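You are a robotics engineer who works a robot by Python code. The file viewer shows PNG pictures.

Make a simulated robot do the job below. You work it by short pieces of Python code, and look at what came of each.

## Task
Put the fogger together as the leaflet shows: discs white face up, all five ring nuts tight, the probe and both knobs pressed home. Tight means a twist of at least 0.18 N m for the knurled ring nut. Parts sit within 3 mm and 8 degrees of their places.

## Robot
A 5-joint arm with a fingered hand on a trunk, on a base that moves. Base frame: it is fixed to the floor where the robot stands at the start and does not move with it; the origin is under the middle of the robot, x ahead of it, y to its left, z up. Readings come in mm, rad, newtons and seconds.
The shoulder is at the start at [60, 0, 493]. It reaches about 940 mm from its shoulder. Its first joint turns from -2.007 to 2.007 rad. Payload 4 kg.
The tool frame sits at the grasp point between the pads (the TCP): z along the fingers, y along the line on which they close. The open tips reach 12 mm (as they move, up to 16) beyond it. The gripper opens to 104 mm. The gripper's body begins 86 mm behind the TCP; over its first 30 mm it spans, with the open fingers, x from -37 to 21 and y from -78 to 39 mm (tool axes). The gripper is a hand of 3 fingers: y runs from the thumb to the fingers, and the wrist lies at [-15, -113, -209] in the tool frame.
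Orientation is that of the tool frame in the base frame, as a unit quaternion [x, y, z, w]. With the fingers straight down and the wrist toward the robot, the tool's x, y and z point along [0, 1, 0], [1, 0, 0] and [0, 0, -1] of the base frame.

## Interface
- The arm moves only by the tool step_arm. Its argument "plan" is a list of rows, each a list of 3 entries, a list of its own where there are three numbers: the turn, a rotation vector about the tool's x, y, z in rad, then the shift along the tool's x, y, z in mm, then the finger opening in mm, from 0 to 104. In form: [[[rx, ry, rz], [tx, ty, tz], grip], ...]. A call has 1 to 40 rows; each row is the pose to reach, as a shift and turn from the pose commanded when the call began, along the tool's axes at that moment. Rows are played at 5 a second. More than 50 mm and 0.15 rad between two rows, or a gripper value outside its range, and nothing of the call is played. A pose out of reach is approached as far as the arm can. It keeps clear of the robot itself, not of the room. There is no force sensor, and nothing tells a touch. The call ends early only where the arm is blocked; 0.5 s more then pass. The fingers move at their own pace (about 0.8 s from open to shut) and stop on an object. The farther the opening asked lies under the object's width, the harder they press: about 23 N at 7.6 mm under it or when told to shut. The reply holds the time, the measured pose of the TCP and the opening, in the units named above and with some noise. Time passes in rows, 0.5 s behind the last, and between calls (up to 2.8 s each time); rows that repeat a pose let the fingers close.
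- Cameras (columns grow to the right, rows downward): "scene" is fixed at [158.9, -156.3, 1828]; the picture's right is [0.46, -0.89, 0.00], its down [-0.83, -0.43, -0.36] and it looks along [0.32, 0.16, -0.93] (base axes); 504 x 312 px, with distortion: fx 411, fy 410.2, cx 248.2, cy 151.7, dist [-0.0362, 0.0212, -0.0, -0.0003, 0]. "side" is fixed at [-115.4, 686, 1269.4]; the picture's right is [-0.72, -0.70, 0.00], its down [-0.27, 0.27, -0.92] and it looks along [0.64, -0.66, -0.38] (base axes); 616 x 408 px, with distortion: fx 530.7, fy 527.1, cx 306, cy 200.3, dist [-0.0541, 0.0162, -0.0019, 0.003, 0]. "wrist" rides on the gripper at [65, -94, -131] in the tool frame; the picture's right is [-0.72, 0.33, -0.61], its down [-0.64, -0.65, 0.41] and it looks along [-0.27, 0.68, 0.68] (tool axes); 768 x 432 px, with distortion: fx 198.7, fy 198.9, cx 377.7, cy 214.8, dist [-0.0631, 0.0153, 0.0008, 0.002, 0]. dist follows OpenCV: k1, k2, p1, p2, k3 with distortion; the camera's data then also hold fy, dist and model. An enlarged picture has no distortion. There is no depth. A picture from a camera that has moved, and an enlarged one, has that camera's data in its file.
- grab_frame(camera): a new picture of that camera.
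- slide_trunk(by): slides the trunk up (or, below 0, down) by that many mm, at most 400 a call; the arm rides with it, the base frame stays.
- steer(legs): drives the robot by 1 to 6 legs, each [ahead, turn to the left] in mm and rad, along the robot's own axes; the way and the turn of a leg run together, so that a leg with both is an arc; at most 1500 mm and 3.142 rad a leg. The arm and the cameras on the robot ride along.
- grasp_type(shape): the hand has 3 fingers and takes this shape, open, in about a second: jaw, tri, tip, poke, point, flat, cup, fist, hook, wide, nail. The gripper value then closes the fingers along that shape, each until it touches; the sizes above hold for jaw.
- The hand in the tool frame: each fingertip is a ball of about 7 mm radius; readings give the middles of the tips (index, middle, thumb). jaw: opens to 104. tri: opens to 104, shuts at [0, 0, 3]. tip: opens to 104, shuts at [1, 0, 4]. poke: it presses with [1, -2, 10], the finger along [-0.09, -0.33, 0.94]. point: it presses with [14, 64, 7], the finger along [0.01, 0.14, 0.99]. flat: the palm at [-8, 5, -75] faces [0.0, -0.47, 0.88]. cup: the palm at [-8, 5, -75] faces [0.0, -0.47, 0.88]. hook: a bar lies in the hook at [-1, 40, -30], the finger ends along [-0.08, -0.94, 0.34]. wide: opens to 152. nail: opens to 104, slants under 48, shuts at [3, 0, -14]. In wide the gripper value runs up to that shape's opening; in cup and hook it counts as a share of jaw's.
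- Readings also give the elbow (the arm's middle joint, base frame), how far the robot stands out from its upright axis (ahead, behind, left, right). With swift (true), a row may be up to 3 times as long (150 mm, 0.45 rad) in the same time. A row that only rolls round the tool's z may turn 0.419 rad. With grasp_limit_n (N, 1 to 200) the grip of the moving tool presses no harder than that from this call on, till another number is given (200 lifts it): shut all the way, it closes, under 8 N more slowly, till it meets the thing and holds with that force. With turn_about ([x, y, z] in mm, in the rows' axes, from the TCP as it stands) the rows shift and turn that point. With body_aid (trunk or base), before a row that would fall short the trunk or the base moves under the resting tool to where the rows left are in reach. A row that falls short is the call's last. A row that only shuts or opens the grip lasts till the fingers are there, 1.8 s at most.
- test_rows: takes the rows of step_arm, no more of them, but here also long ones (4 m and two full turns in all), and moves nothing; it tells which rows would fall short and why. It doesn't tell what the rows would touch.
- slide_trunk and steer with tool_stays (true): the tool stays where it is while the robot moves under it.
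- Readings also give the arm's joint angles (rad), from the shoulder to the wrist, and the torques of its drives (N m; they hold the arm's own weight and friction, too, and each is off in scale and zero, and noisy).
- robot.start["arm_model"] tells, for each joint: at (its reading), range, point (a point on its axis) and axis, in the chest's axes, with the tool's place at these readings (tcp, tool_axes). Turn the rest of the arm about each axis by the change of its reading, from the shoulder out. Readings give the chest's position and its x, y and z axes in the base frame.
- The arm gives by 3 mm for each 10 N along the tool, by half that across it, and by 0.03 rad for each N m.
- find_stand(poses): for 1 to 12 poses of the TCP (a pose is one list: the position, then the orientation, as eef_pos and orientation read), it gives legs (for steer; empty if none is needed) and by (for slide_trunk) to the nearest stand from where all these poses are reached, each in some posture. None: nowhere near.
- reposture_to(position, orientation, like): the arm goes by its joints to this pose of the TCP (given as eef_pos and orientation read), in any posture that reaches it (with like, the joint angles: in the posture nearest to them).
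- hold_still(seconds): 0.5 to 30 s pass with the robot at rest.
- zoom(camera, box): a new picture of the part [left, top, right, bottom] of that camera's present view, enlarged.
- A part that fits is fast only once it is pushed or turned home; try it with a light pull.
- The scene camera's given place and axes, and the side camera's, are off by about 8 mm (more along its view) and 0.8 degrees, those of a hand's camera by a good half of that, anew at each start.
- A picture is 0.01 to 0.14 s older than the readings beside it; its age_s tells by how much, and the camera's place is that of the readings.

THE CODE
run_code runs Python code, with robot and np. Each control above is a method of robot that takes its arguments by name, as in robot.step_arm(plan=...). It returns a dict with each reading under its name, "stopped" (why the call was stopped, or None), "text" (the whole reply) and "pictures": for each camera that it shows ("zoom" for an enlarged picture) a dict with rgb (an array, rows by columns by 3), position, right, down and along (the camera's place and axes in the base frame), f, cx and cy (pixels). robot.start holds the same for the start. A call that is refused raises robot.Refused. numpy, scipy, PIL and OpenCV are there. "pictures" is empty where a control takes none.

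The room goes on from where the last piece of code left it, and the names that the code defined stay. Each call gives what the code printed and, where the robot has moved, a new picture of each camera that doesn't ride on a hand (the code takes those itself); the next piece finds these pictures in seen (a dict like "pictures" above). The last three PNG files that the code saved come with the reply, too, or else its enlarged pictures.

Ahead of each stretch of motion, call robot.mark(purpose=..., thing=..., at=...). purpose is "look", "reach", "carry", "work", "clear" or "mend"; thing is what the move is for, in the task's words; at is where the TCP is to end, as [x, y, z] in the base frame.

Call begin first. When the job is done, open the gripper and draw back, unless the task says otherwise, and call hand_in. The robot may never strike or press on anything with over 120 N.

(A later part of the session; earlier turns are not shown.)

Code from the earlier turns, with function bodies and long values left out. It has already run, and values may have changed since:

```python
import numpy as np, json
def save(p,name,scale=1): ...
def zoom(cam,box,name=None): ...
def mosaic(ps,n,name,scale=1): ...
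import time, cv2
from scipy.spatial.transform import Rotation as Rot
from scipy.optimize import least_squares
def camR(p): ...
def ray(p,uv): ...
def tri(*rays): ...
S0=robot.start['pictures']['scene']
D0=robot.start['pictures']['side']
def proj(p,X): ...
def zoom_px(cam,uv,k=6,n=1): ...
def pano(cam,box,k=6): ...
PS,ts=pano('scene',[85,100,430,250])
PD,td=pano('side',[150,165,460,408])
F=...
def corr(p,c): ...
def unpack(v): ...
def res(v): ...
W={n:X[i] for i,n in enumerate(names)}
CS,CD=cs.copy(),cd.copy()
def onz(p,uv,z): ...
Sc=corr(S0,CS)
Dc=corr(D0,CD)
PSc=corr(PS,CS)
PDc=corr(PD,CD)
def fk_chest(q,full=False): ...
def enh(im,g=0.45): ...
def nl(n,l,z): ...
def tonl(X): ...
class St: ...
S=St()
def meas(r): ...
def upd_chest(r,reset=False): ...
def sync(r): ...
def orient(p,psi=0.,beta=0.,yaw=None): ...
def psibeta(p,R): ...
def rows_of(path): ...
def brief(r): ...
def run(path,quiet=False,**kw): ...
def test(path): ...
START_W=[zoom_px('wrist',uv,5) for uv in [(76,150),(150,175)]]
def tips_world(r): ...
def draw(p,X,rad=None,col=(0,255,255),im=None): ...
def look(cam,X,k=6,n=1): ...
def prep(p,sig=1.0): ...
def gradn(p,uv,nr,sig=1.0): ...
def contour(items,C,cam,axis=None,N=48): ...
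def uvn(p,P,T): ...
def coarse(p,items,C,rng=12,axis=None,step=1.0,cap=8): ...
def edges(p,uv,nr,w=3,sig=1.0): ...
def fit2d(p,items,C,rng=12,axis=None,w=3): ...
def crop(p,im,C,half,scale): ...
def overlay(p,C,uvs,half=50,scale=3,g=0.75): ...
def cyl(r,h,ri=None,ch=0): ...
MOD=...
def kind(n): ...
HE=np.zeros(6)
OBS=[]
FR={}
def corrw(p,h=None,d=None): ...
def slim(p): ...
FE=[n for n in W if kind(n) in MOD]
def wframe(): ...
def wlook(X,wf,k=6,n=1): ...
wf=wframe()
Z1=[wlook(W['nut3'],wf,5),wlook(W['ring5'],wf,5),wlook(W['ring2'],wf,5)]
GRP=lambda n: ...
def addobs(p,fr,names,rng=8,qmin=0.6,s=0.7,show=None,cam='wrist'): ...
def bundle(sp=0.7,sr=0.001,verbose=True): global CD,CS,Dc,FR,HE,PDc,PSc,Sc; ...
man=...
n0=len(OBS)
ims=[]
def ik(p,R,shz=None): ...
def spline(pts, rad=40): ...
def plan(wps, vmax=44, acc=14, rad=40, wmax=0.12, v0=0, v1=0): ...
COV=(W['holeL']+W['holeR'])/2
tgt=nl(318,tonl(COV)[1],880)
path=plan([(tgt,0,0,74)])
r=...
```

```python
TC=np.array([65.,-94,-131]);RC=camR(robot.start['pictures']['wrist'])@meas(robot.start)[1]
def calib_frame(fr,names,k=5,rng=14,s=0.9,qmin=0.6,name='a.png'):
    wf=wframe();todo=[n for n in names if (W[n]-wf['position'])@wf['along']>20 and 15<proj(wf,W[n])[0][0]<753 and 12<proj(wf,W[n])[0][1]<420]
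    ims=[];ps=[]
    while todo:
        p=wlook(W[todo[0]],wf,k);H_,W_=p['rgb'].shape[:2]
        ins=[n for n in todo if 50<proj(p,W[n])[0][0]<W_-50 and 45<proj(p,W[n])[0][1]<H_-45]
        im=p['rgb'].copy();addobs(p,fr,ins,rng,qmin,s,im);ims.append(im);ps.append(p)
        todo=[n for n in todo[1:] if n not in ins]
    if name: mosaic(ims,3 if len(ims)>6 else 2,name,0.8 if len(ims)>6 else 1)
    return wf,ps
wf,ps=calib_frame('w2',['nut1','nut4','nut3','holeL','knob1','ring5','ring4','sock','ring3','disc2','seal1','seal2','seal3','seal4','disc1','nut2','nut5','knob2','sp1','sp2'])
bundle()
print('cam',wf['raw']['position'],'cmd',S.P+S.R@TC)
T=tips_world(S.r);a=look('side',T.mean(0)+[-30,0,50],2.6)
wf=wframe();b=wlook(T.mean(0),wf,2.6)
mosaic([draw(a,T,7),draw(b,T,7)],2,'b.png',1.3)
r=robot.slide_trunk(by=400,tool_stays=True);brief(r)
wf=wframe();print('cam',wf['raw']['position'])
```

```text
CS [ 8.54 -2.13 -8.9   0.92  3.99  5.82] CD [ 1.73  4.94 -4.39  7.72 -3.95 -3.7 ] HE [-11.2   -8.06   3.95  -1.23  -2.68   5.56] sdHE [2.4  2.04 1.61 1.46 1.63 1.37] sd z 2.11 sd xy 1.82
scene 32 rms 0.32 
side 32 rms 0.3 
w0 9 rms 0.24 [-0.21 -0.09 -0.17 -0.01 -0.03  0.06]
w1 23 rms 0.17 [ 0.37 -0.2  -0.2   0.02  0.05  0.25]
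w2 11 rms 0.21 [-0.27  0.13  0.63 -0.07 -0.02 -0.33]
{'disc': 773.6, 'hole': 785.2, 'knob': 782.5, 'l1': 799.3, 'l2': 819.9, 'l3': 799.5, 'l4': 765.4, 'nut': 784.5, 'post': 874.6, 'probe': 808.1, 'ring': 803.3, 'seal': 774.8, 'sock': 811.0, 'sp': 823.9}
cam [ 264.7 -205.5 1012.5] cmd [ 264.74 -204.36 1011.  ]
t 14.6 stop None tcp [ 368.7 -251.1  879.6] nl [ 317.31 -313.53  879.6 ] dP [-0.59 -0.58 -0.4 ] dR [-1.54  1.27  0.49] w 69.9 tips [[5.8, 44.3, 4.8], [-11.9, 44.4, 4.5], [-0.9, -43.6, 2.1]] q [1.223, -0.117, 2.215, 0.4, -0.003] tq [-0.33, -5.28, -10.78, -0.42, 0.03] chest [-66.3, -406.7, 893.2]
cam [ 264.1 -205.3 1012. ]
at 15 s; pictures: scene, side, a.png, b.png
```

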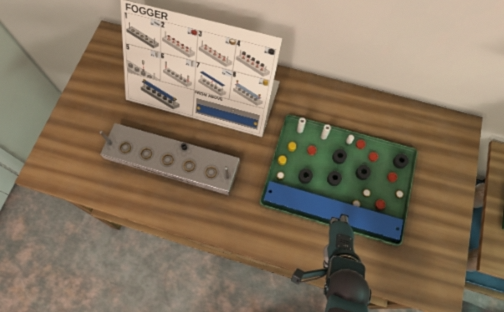

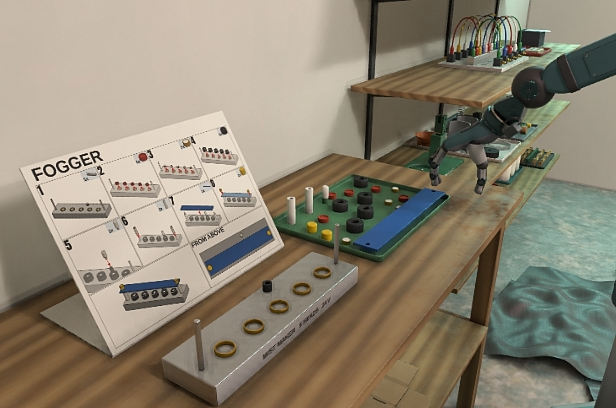

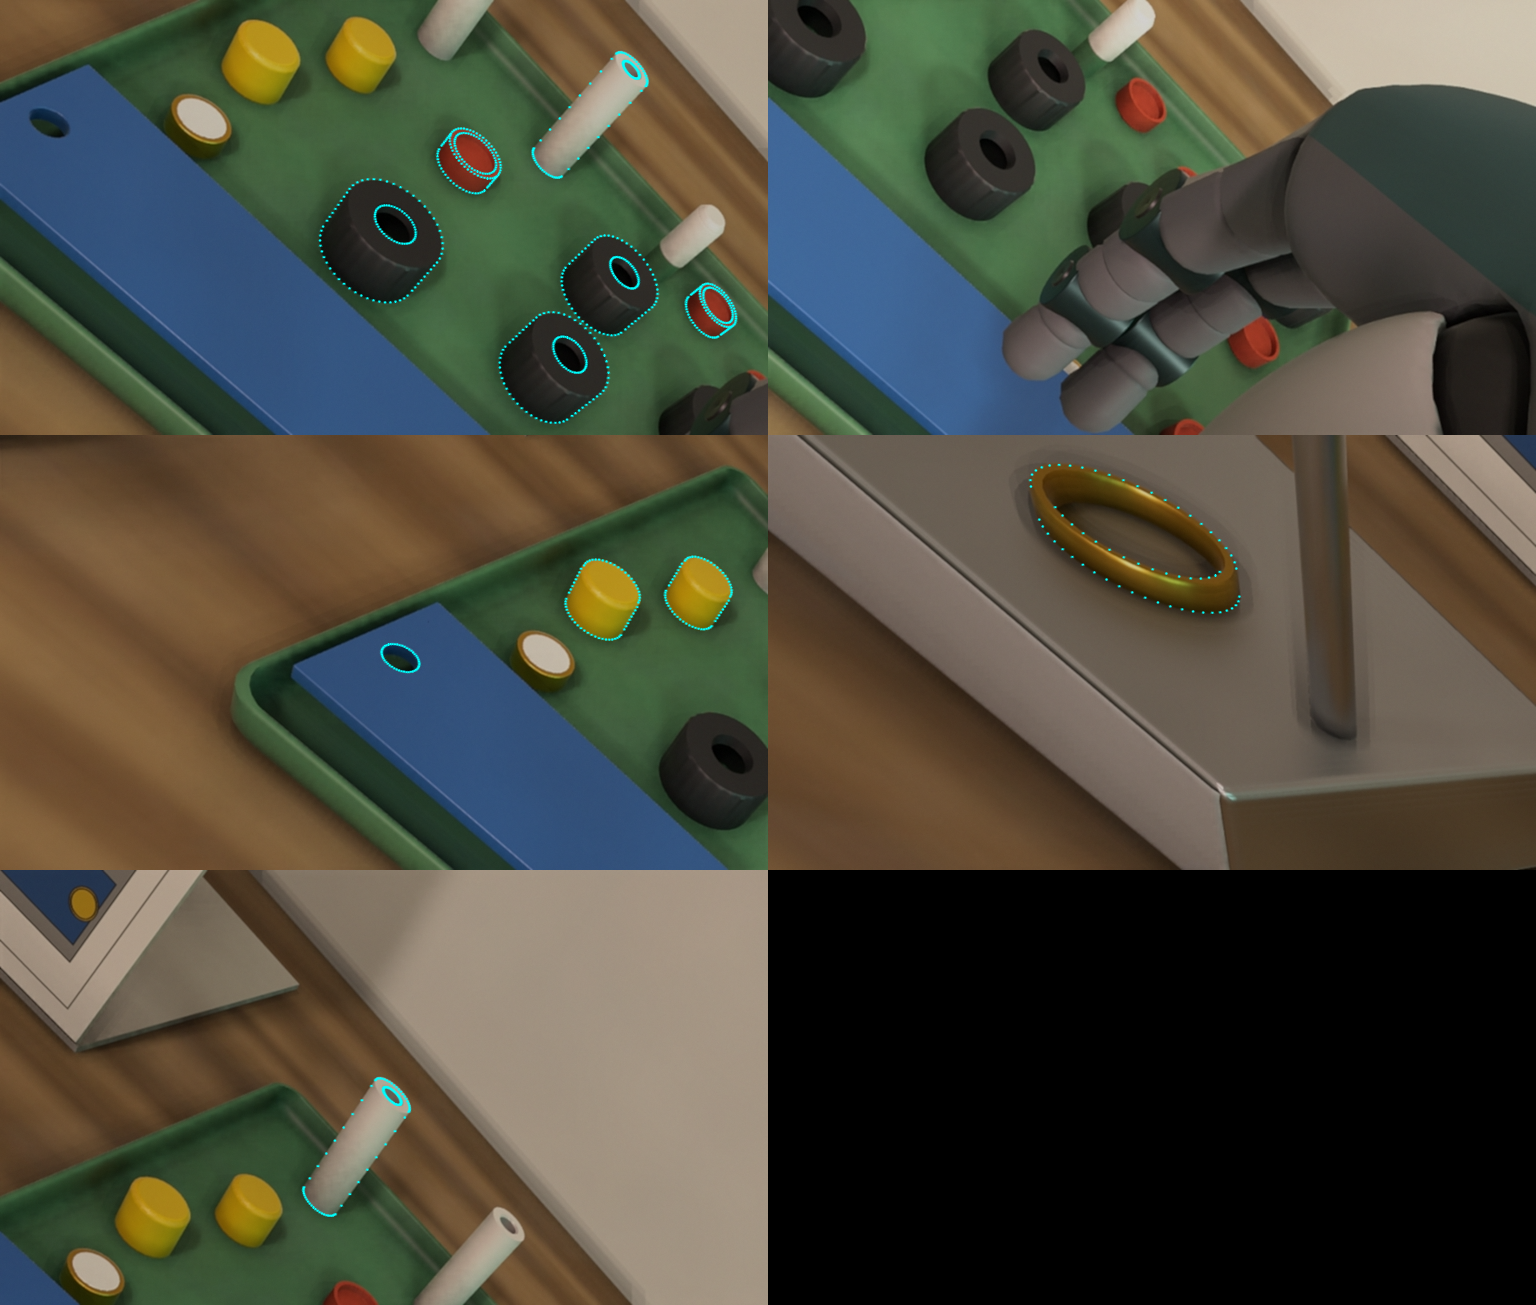

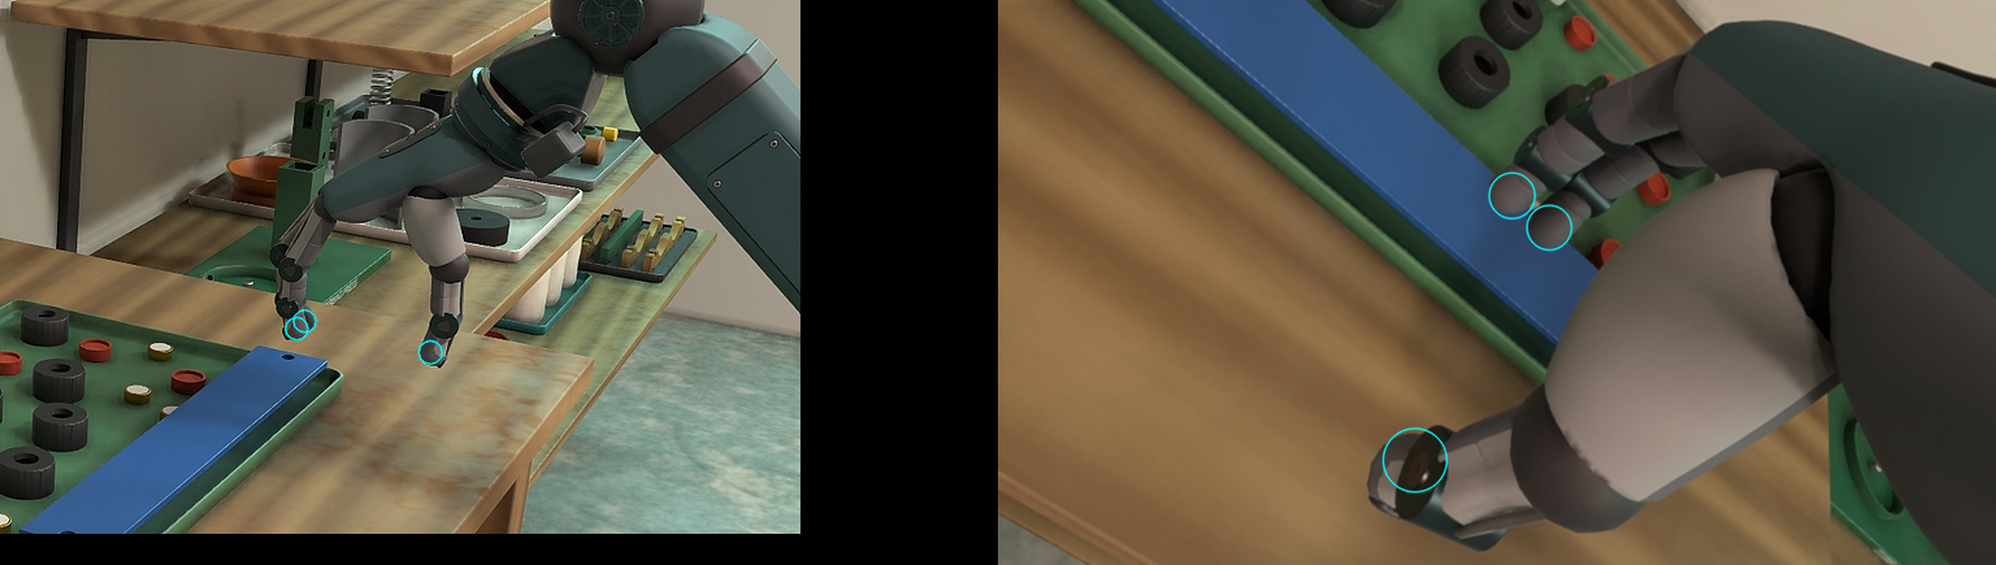

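```python
CAL=[]
def addcal(r,raw):
    P,R=meas(r);CAL.append((R.T@(np.array(raw['position'])-P),camR(raw)@R))
addcal(robot.start,robot.start['pictures']['wrist']);addcal(r,wf['raw'])
addcal(S.log[1][3],Z1[0]['raw']);addcal(S.log[2][3],ps[0]['raw'])
def tool(raw):
    global RC,TC
    RC=Rot.from_matrix([c[1] for c in CAL]).mean().as_matrix()
    m=np.mean([c[0] for c in CAL],0);k=len(CAL)/(len(CAL)+10);TC=np.array([65.,-94,-131])+np.clip(k*(m-[65,-94,-131]),-.5,.5)
    R=camR(raw).T@RC;return np.array(raw['position'])-R@TC,R
def here(r=None,resync=True,verbose=True):
    wf=wframe()
    if r is not None: addcal(r,wf['raw'])
    P,R=tool(wf['raw']);S.wf=wf;S.Pa,S.Ra=P,R
    if verbose: print('  actual nl',tonl(P),'dP(nl)',tonl(P-S.P),'dR(nl mrad)',tonl(1e3*Rot.from_matrix(R@S.R.T).as_rotvec()))
    if resync: S.P=P.copy()
    return wf
def go(wps,resync=True,lim=None,**kw):
    path=plan(wps,**kw)
    r=run(path,**({'grasp_limit_n':lim} if lim else {}));here(r,resync);return r
upd_chest(r);here()
COV=(W['holeL']+W['holeR'])/2;d=W['holeL']-W['holeR'];print(tonl(COV),np.degrees(np.arctan2(-d[0],d[1])),np.degrees(np.arctan2(*orient(COV)[[1,0],1])))
r=go([(COV+[0,0,30],0,0,70)])
wf,ps=calib_frame('w3',['nut1','nut3','holeL','knob1','ring5','ring4','sock','seal1','seal2','seal3','disc1','nut2','nut4','knob2','sp1','sp2'],name='a.png')
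bundle()
T=S.Pa+np.array(r['fingertips'])@S.Ra.T;a=look('side',T.mean(0)+[0,0,0],6)
wf=wframe();b=wlook(T.mean(0),wf,2.8)
mosaic([draw(a,T,7),draw(b,T,7)],2,'b.png',1.25)
```

```text
actual nl [ 317.15 -314.01  881.  ] dP(nl) [-0.85 -0.94  1.  ] dR(nl mrad) [-3.53  0.53  0.61]
[ 425.05 -313.3   785.2 ] 9.769593974464698 10.723928521862733
t 16.2 stop None tcp [ 475.4 -230.4  813.1] nl [ 426.   -312.43  813.1 ] dP [ 0.78  1.02 -2.1 ] dR [-3.08  2.55  2.6 ] w 68.5 tips [[6.1, 42.4, 3.7], [-10.5, 41.8, 4.5], [-0.9, -43.6, 2.1]] q [1.223, 0.272, 1.953, 0.272, -0.003] tq [-0.66, -9.22, -9.39, -0.52, 0.05] chest [-66.3, -406.7, 893.1]
{"joints allow a turn about the tool's z of": [0.0, 0.0]}
  actual nl [ 426.78 -313.07  813.77] dP(nl) [ 1.73  0.23 -1.43] dR(nl mrad) [-2.48  2.84  3.55]
CS [ 8.65 -2.02 -7.68  0.74  4.01  7.96] CD [ 1.8   5.08 -3.17  5.74 -1.81 -3.07] HE [-11.58  -7.12   4.29  -1.03  -2.55   5.24] sdHE [2.17 1.84 1.55 1.4  1.57 1.33] sd z 1.98 sd xy 1.55
scene 32 rms 0.33 
side 32 rms 0.3 
w0 9 rms 0.25 [-0.22 -0.09 -0.08  0.01 -0.    0.06]
w1 23 rms 0.16 [ 0.4  -0.25 -0.03 -0.05  0.11  0.29]
w2 11 rms 0.26 [-0.49 -0.    0.99  0.23  0.22 -0.72]
w3 6 rms 0.24 [ 0.09  0.18 -0.56 -0.23 -0.34  0.33]
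{'disc': 772.6, 'hole': 784.3, 'knob': 781.6, 'l1': 798.4, 'l2': 819.1, 'l3': 798.7, 'l4': 764.5, 'nut': 783.6, 'post': 874.1, 'probe': 807.3, 'ring': 802.5, 'seal': 773.9, 'sock': 810.3, 'sp': 823.1}
at 16 s; pictures: scene, side, a.png, b.png
```

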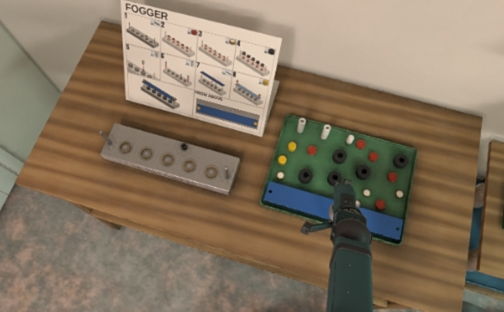

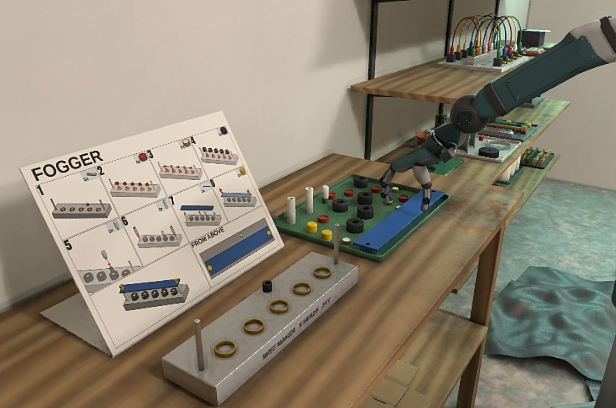

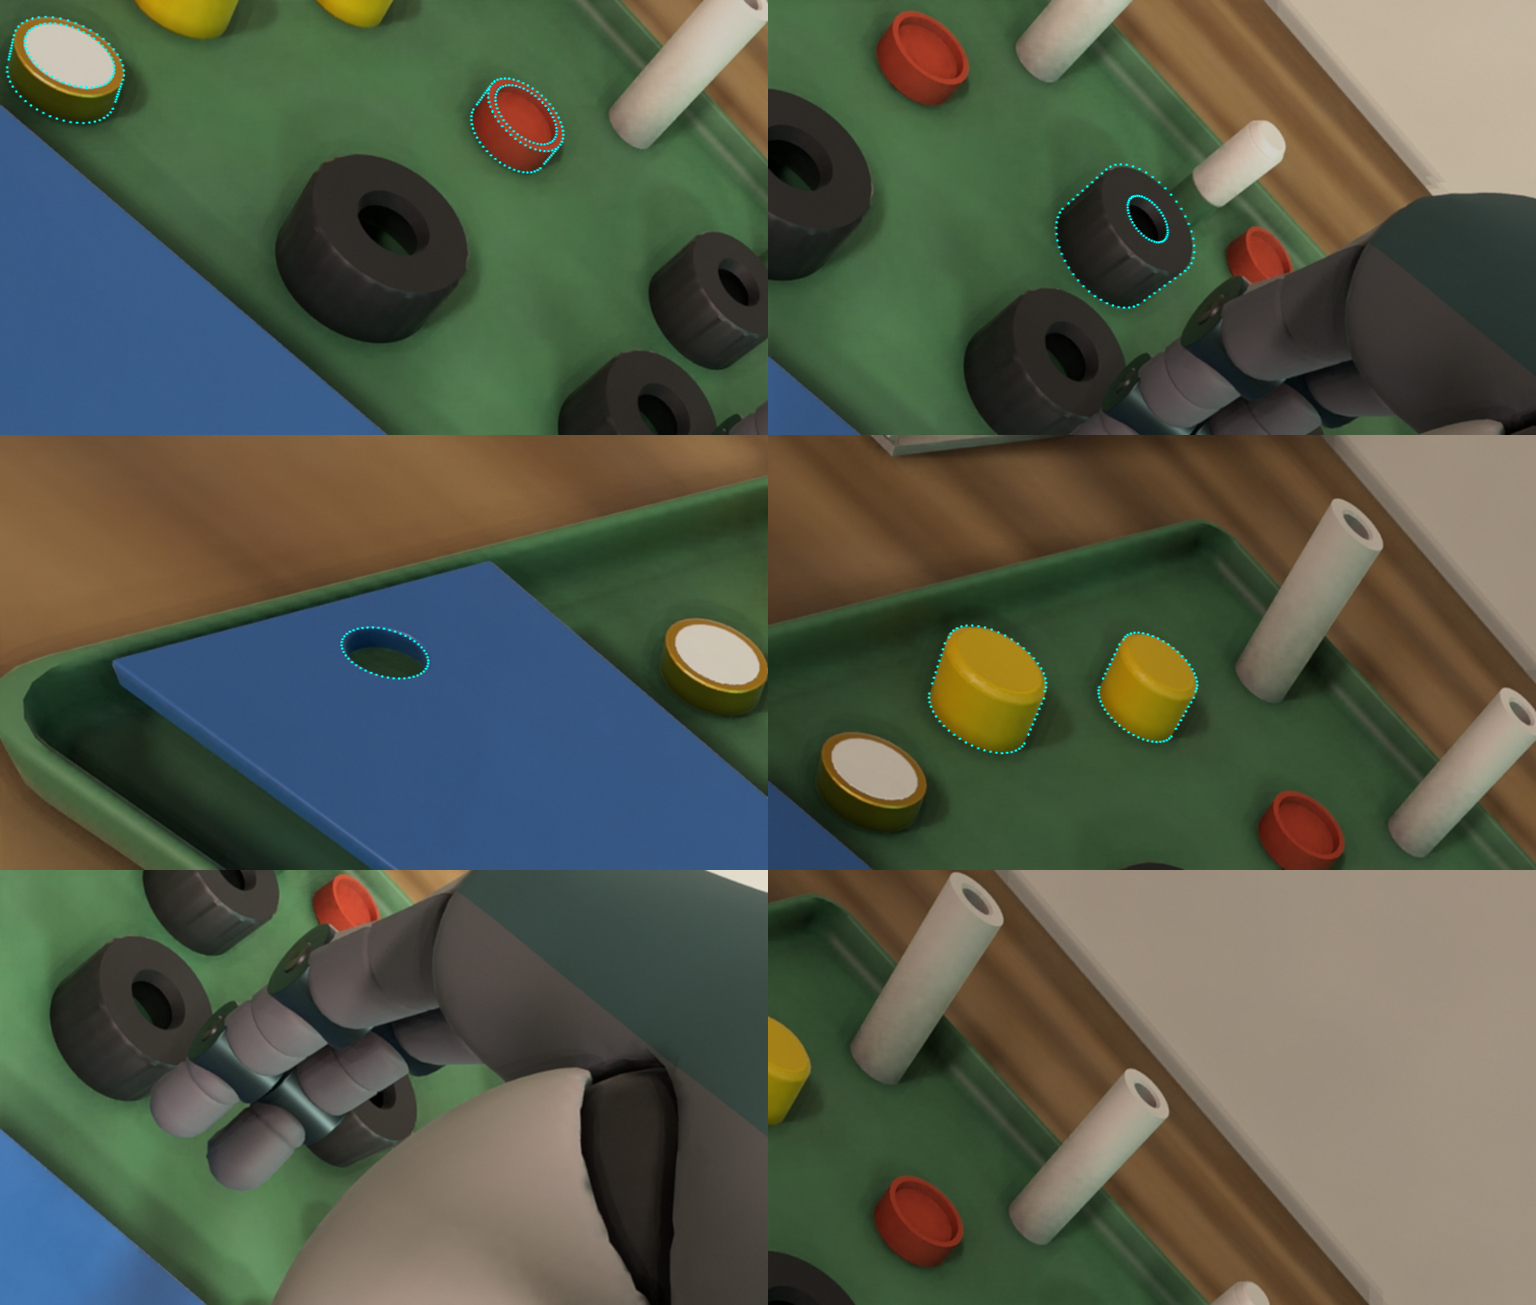

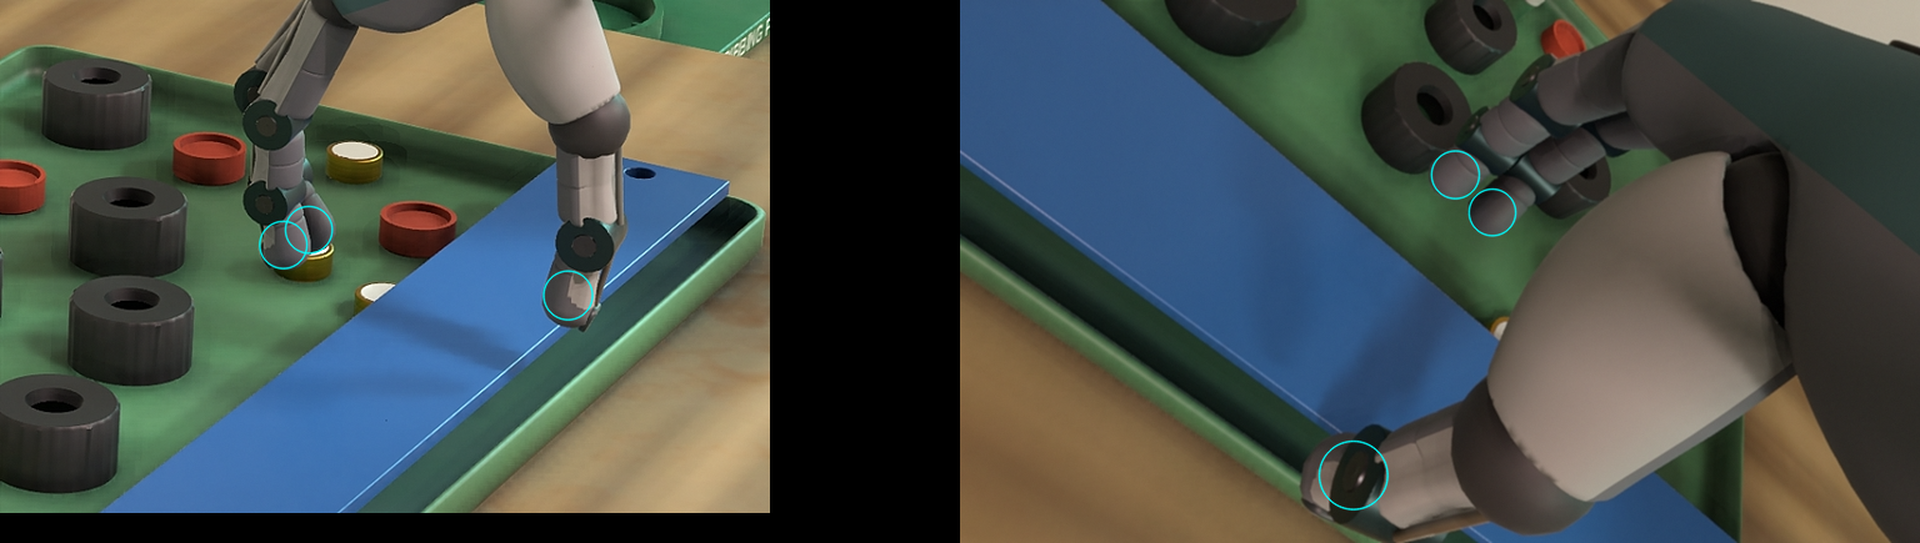

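```python
COV=(W['holeL']+W['holeR'])/2
def grip(g,lim=None,n=1):
    r=run([(S.P.copy(),S.R.copy(),g)]*n,**({'grasp_limit_n':lim} if lim else {}));here(r,False);return r
def views(X=None,ks=6,kw=3.5,name='b.png',r=None,tips=True):
    r=r or S.r
    T=S.Pa+np.array(r['fingertips'])@S.Ra.T;X=T.mean(0) if X is None else X
    a=look('side',X,ks);wf=wframe();b=wlook(X,wf,kw)
    mosaic([draw(a,T,7),draw(b,T,7)] if tips else [a,b],2,name,1.25);return a,b
robot.mark(purpose='reach',thing='blue cover',at=(COV+[0,0,2]).tolist())
path=plan([(COV+[0,0,2],0,0,70)],acc=8)
r=run(path);here(r,False)
r=grip(30,15)
a,b=views(kw=2.8)
```

```text
t 17.4 stop None tcp [ 473.  -230.8  786.7] nl [ 423.57 -312.39  786.7 ] dP [-2.31  0.33  0.41] dR [-1.54  1.28  2.31] w 68.5 tips [[6.1, 42.4, 3.7], [-10.5, 41.8, 4.5], [-0.9, -43.6, 2.1]] q [1.223, 0.312, 1.988, 0.195, -0.003] tq [0.2, -8.9, -9.68, -0.42, 0.02] chest [-66.3, -406.7, 893.1]
{"joints allow a turn about the tool's z of": [0.0, 0.0]}
  actual nl [ 424.35 -314.01  787.35] dP(nl) [-1.43 -0.88  1.06] dR(nl mrad) [-3.93  0.55  1.35]
t 18.7 stop None tcp [ 474.6 -231.5  787.3] nl [ 425.01 -313.37  787.3 ] dP [-0.71 -0.37  1.01] dR [-1.28 -1.54  2.31] w 43.5 tips [[6.2, 28.1, 3.8], [-11.2, 30.7, 3.7], [-0.2, -30.4, 2.9]] q [1.223, 0.312, 1.986, 0.195, -0.003] tq [-0.61, -8.52, -8.34, -0.09, 0.0] chest [-66.3, -406.7, 893.1]
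{"joints allow a turn about the tool's z of": [0.0, 0.0]}
  actual nl [ 424.89 -313.9   787.85] dP(nl) [-0.89 -0.76  1.56] dR(nl mrad) [-3.61 -1.04  1.54]
at 19 s; pictures: scene, side, b.png
```

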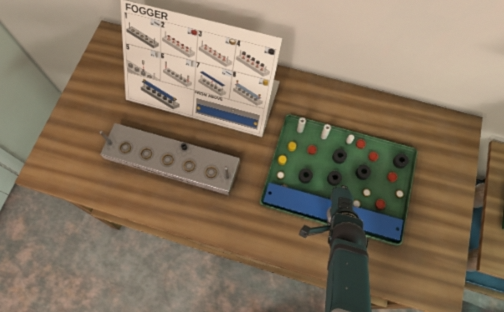

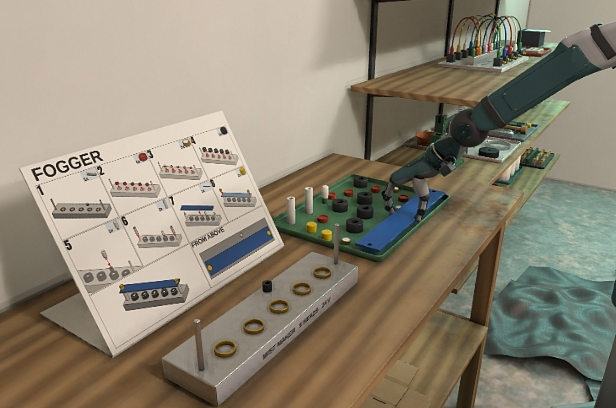

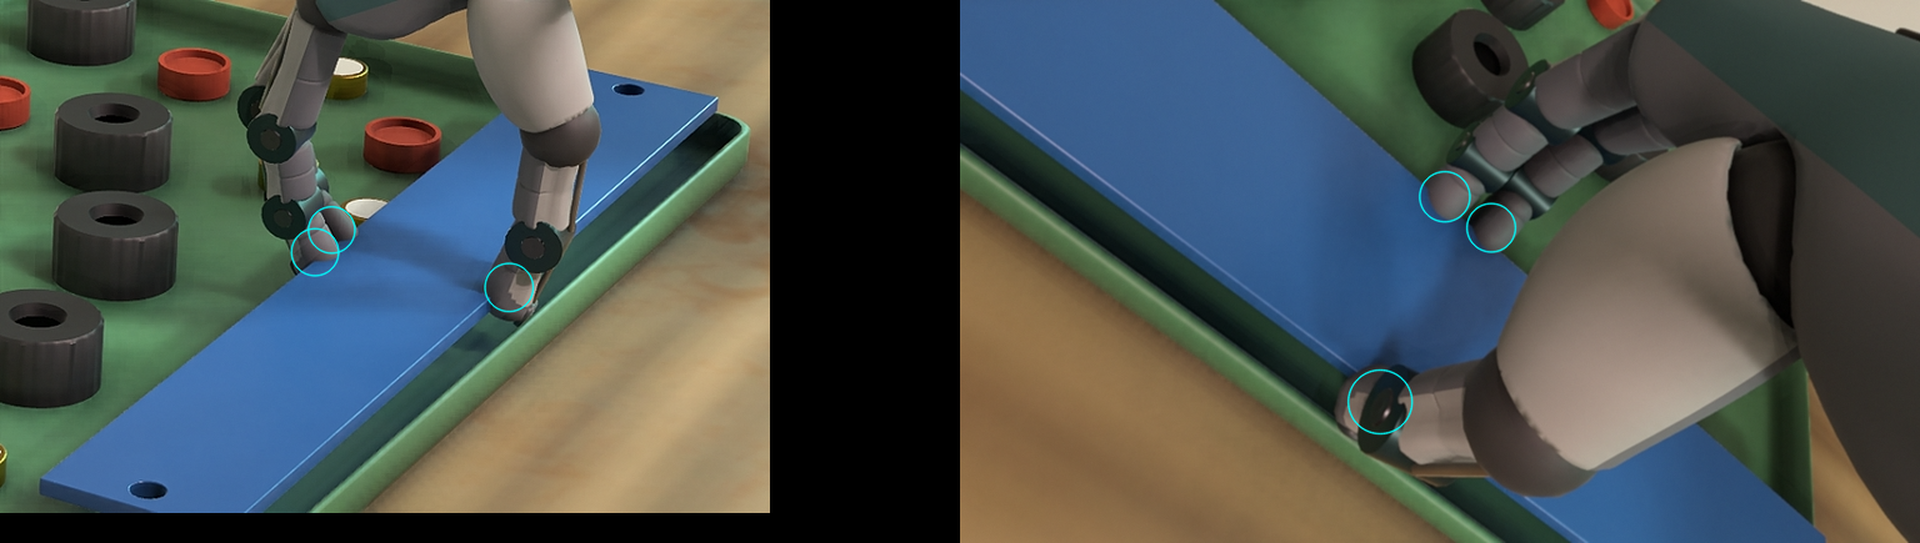

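```python
cv_=np.array([tri(ray(PSc,np.array(F[n][0])-.5),ray(PDc,np.array(F[n][1])-.5))[0] for n in('cFL','cBL','cBR','cFR')]);print([tonl(x) for x in cv_])
T=S.Pa+np.array(S.r['fingertips'])@S.Ra.T;print([tonl(x) for x in T])
def poly(p,X,im,closed=True,col=(255,255,0)):
    uv=proj(p,X);cv2.polylines(im,[(uv*16).round().astype(np.int32)],closed,col,1,cv2.LINE_AA,4);return im
a1=look('side',T[0],14,3);a2=look('side',T[2],14,3);a3=look('side',W['holeL'],8);a4=look('side',W['holeR'],8)
mosaic([poly(p,cv_,draw(p,T,7,im=enh(p['rgb'],.7))) for p in(a1,a2,a3,a4)],2,'a.png',1.3)
wf=wframe();b1=wlook(T[0],wf,10,2);b2=wlook(T[2],wf,6,2)
mosaic([draw(p,T,7,im=enh(p['rgb'],.6)) for p in(b1,b2)],2,'b.png',1.2)
```

```text
[array([ 401.14, -133.33,  783.44]), array([ 454.12, -133.6 ,  783.9 ]), array([ 451.16, -493.29,  784.06]), array([ 397.72, -492.48,  784.74])]
[array([ 452.95, -307.5 ,  784.06]), array([ 455.68, -324.88,  784.23]), array([ 394.49, -314.33,  784.92])]
at 19 s; pictures: a.png, b.png
```

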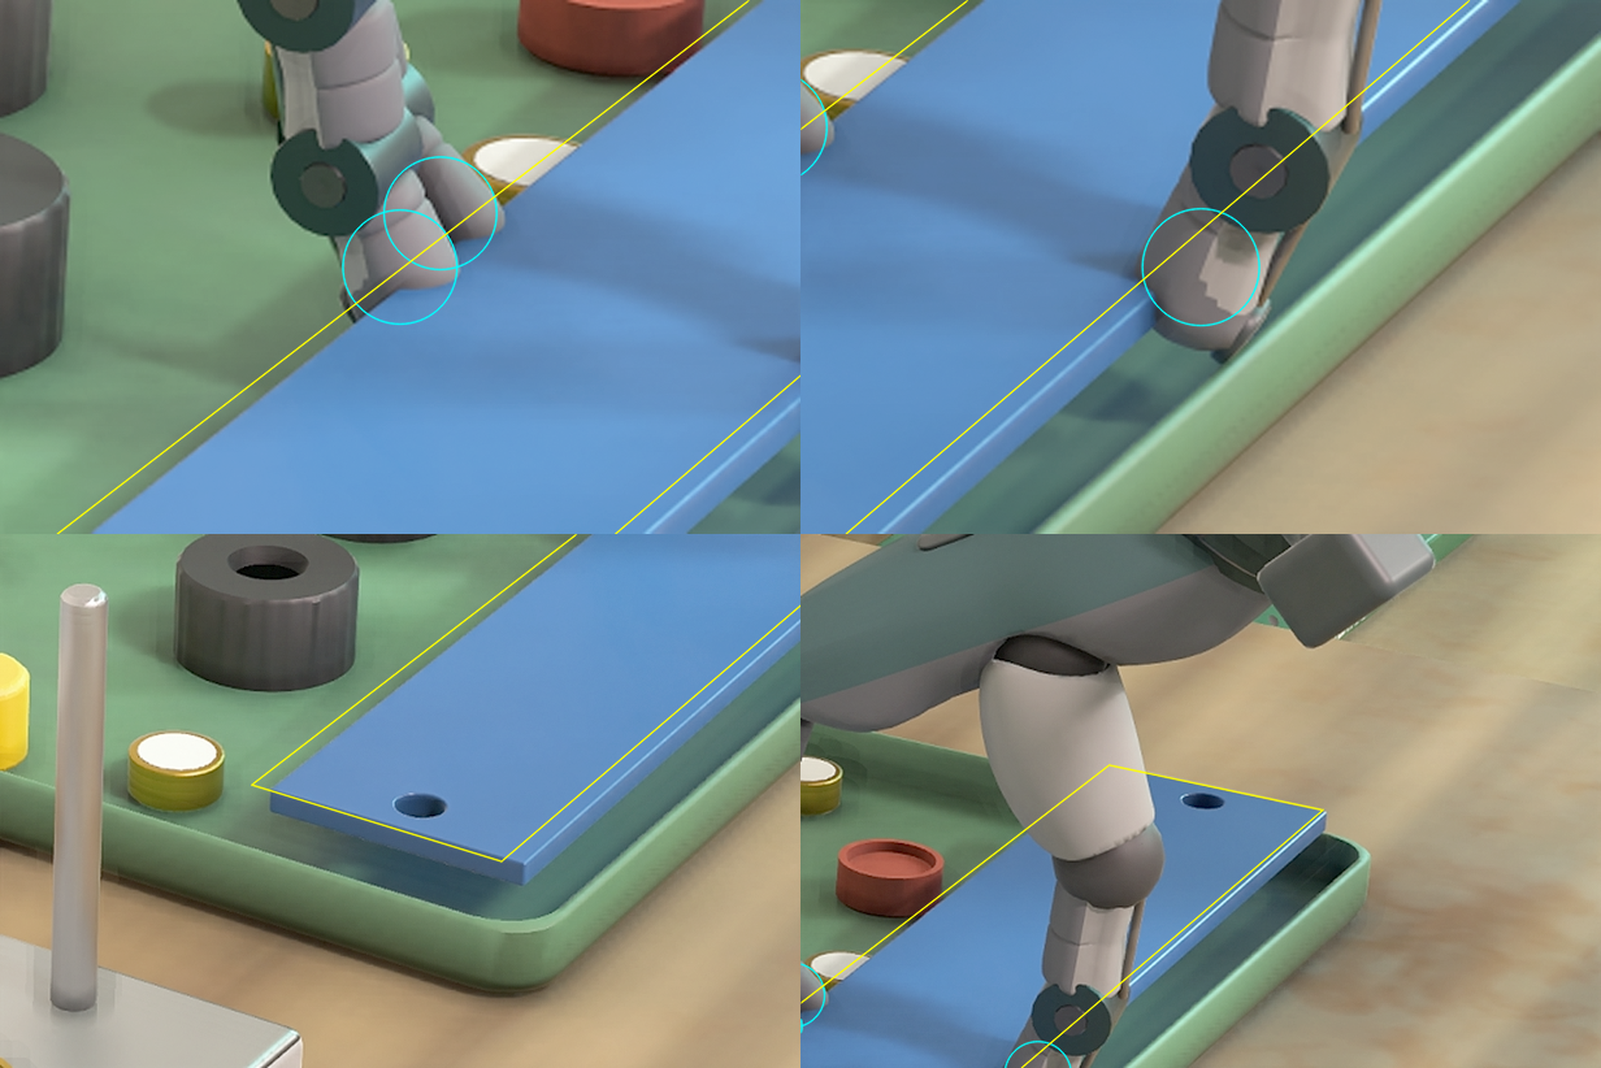

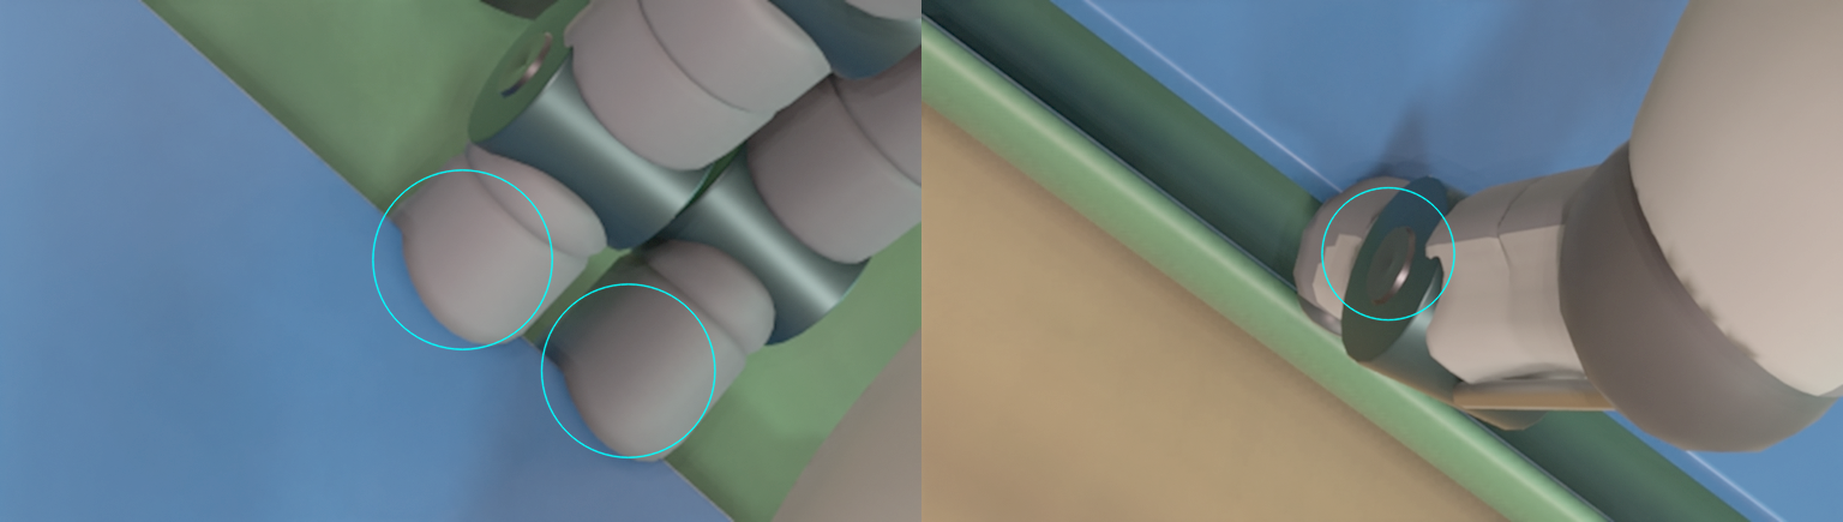

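```python
robot.mark(purpose='carry',thing='blue cover, aside to free the two discs under it',at=nl(339,10,772).tolist())
r=go([(S.P+[0,0,30],0,0,30)],acc=8)
a1=look('side',S.Pa,2.5);a2=look('scene',S.Pa,2.6);a3=look('side',S.Pa,12);a4=look('side',nl(440,-180,775),8)
mosaic([a1,a2,a3,enh(a4['rgb'],.7)],2,'a.png',1.4)
```

```text
t 19.8 stop None tcp [ 473.5 -230.8  817.6] nl [ 424.06 -312.48  817.6 ] dP [-1.81  0.33  1.31] dR [-1.54  1.28  2.3 ] w 43.8 tips [[4.5, 27.3, 3.6], [-11.6, 29.2, 3.9], [-0.4, -30.4, 2.7]] q [1.223, 0.264, 1.957, 0.276, -0.002] tq [-0.24, -9.09, -10.6, -0.53, 0.03] chest [-66.3, -406.7, 893.1]
{"joints allow a turn about the tool's z of": [0.0, 0.0]}
  actual nl [ 423.66 -312.04  817.77] dP(nl) [-2.12  1.1   1.47] dR(nl mrad) [-1.01  1.18  1.04]
at 20 s; pictures: scene, side, a.png
```

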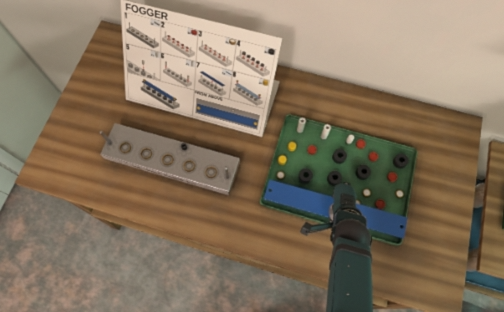

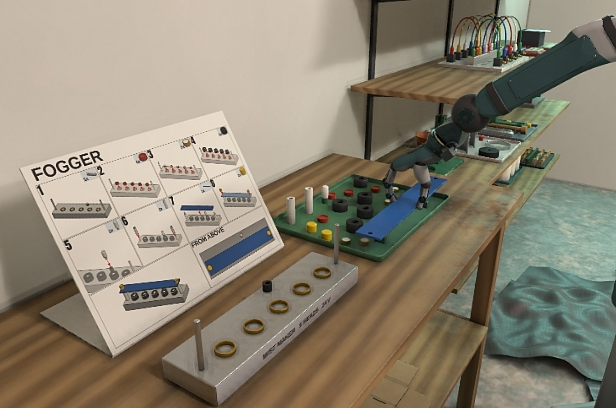

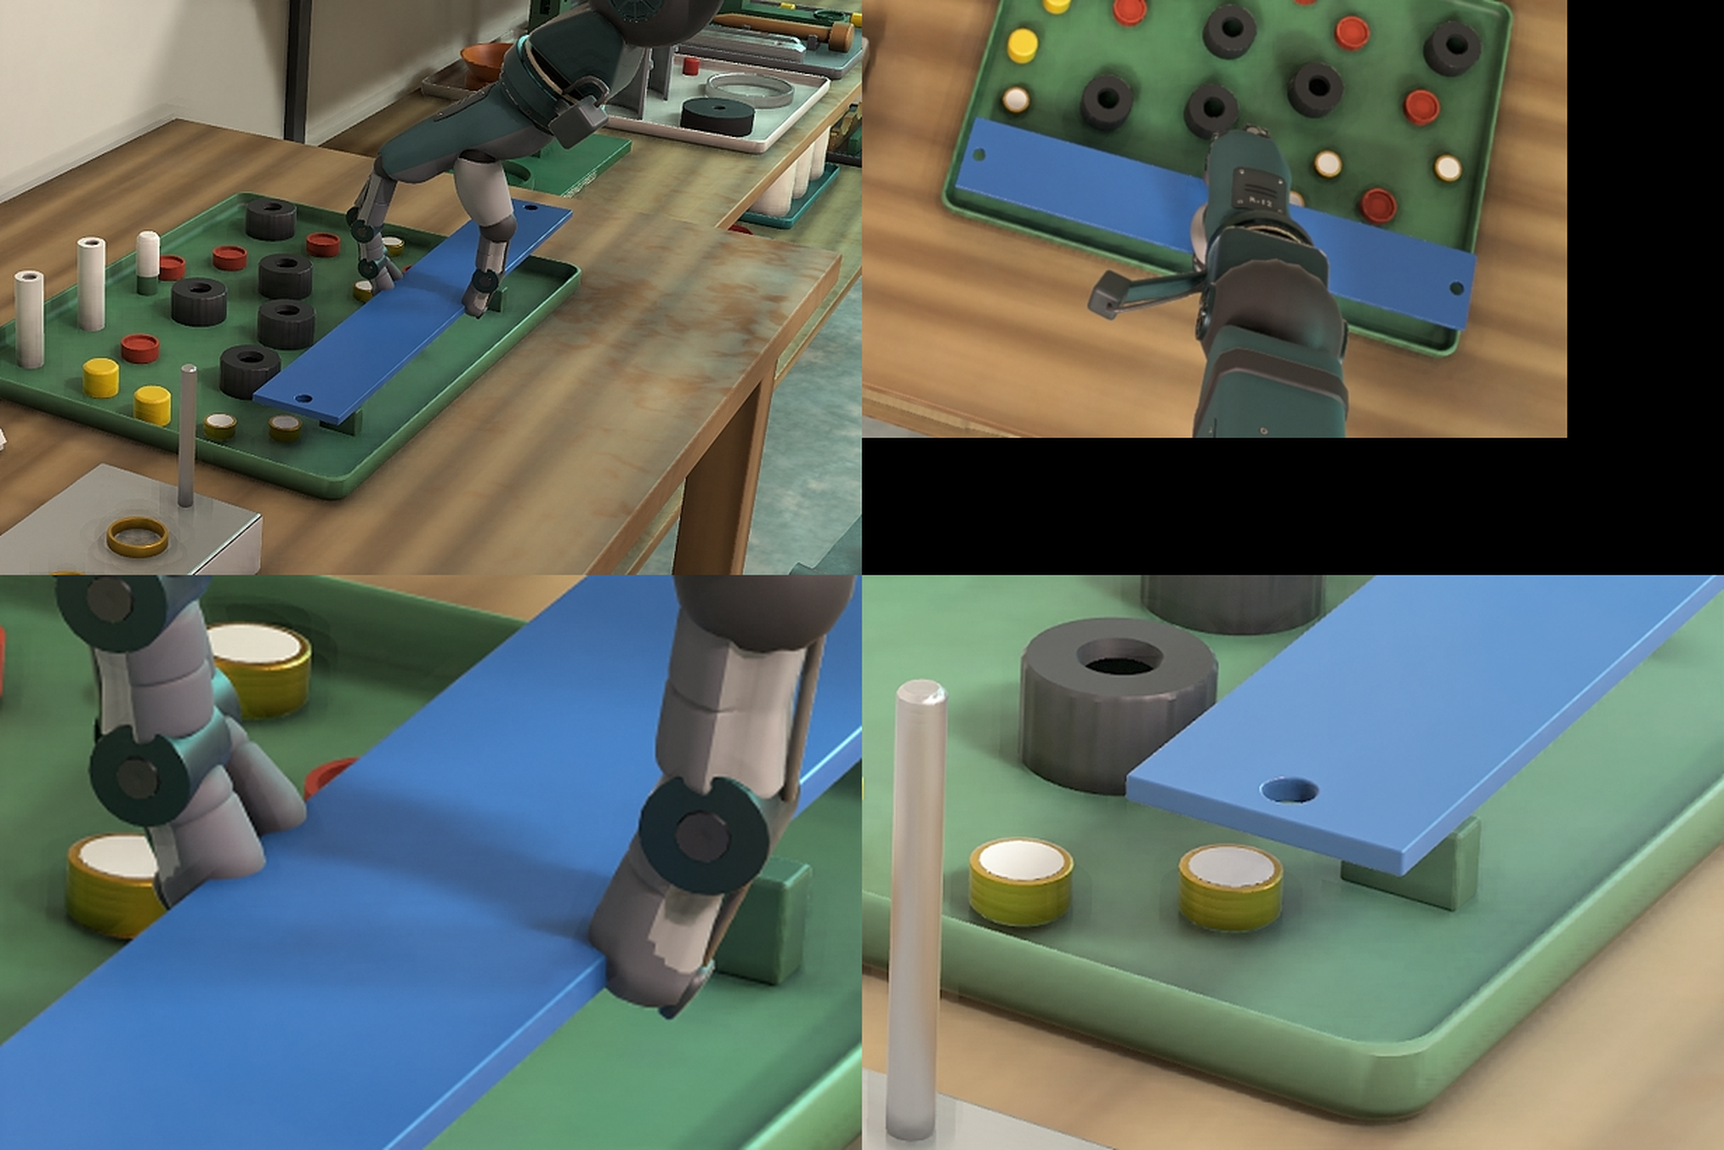

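```python
def fit3d(ps,items,C,rng=10,axis=None,zfix=None,zs=None):
    C=np.array(C,float);obs=[]
    for p in ps:
        u,q,uvs=fit2d(p,items,C,rng,axis);obs.append((p,u,q,uvs))
    def f(X):
        r=[(proj(p,X)[0]-u)/0.7 for p,u,q,_ in obs]
        if zs: r.append([(X[2]-C[2])/zs])
        return np.concatenate(r)
    s=least_squares(f,C);return s.x,[round(o[2],2) for o in obs],float(np.abs(s.fun).max()),obs
def cover_now(guess):
    out=[]
    for g in guess:
        ps=[look('scene',g,6),look('side',g,6)]
        X,q,e,obs=fit3d(ps,MOD['hole'],g,28);X,q,e,obs=fit3d(ps,MOD['hole'],X,2);out.append(X);print(tonl(X),q,round(e,2))
    d=out[0]-out[1];print('len',np.linalg.norm(d),'yaw',np.degrees(np.arctan2(-d[0],d[1])),'slope',np.degrees(d[2]/340),'mid in tool',S.Ra.T@((out[0]+out[1])/2-S.Pa))
    return out
HL=cover_now([W['holeL']+[-3,0,30],W['holeR']+[0,0,30]])
T2=lambda n: tri(ray(PSc,np.array(F[n][0])-.5),ray(PDc,np.array(F[n][1])-.5))[0]
for n in('bFL','bFR','bBR','bBL'): W[n]=T2(n);print(n,tonl(W[n]))
RIM=tri(ray(PSc,(1061.5,626.5)),ray(PDc,(1384.5,550.5)))[0];print('rim',tonl(RIM))
ZT=W['hole'+'L'][2]-23.7
for uv in [(1300,700),(1130,370),(1075,545),(1110,642)]: print(uv,tonl(onz(PSc,uv,RIM[2])))
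for uv in [(1500,1143),(1800,738)]: print('edge',tonl(onz(PDc,uv,ZT)))
print('bottom of base',tonl(onz(PDc,(1244,707),ZT)),ZT)
W['disc5']=nl(448,-176,W['disc1'][2]);W['disc4']=nl(462,-371,W['disc1'][2])
p=look('side',W['disc5'],6);u,q,_=fit2d(p,MOD['disc'],W['disc5'],15);W['disc5']=onz(p,u,W['disc1'][2]);print(tonl(W['disc5']),q)
print({n:tonl(W[n]).round(1).tolist() for n in W if kind(n) in MOD})
```

```text
[ 423.36 -143.03  809.37] [0.98, 1.0] 0.52
[ 422.54 -482.93  818.13] [0.92, 1.0] 0.44
len 340.0109903756772 yaw 10.261584646395395 slope -1.4766376753675214 mid in tool [-0.93 -0.71  4.02]
bFL [393.96 327.69 795.89]
bFR [393.11 -38.68 795.59]
bBR [489.7  -39.2  795.38]
bBL [490.95 328.17 795.15]
rim [ 391.   -131.01  773.12]
(1300, 700) [ 388.24 -239.72  773.12]
(1130, 370) [ 514.53 -128.42  773.12]
(1075, 545) [ 427.61 -126.84  773.12]
(1110, 642) [ 389.56 -153.58  773.12]
edge [246.48  98.91 760.59]
edge [ 249.15 -117.68  760.59]
bottom of base [393.26 -41.43 760.59] 760.5947601154328
[ 450.74 -176.74  772.63] 0.7589285714285714
{'ring1': [430.2, 268.6, 802.5], 'ring2': [430.0, 206.8, 802.5], 'ring3': [429.8, 145.0, 802.5], 'ring4': [429.7, 83.0, 802.5], 'ring5': [429.4, 21.1, 802.5], 'postL': [430.5, 314.6, 874.1], 'postR': [429.5, -24.7, 874.1], 'sock': [476.6, 113.8, 810.3], 'sp1': [632.6, -175.2, 823.1], 'sp2': [632.0, -245.1, 823.1], 'probe': [631.4, -315.0, 807.3], 'knob1': [572.8, -166.1, 781.6], 'knob2': [525.9, -150.7, 781.6], 'disc1': [483.1, -157.2, 772.6], 'disc2': [500.4, -391.4, 772.6], 'disc3': [522.4, -477.0, 772.6], 'seal1': [578.6, -222.1, 773.9], 'seal2': [635.1, -349.4, 773.9], 'seal3': [607.9, -390.1, 773.9], 'seal4': [563.9, -450.7, 773.9], 'seal5': [479.3, -432.7, 773.9], 'nut1': [498.9, -222.8, 783.6], 'nut2': [514.3, -299.5, 783.6], 'nut3':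 [580.8, -299.6, 783.6], 'nut4': [553.3, -371.3, 783.6], 'nut5': [615.1, -464.7, 783.6], 'holeL': [427.4, -143.2, 784.3], 'holeR': [424.1, -483.1, 784.3], 'disc5': [450.7, -176.7, 772.6], 'disc4': [462.0, -371.0, 772.6]}
at 20 s; pictures: 194_zoom.png, 195_zoom.png, 196_zoom.png
```

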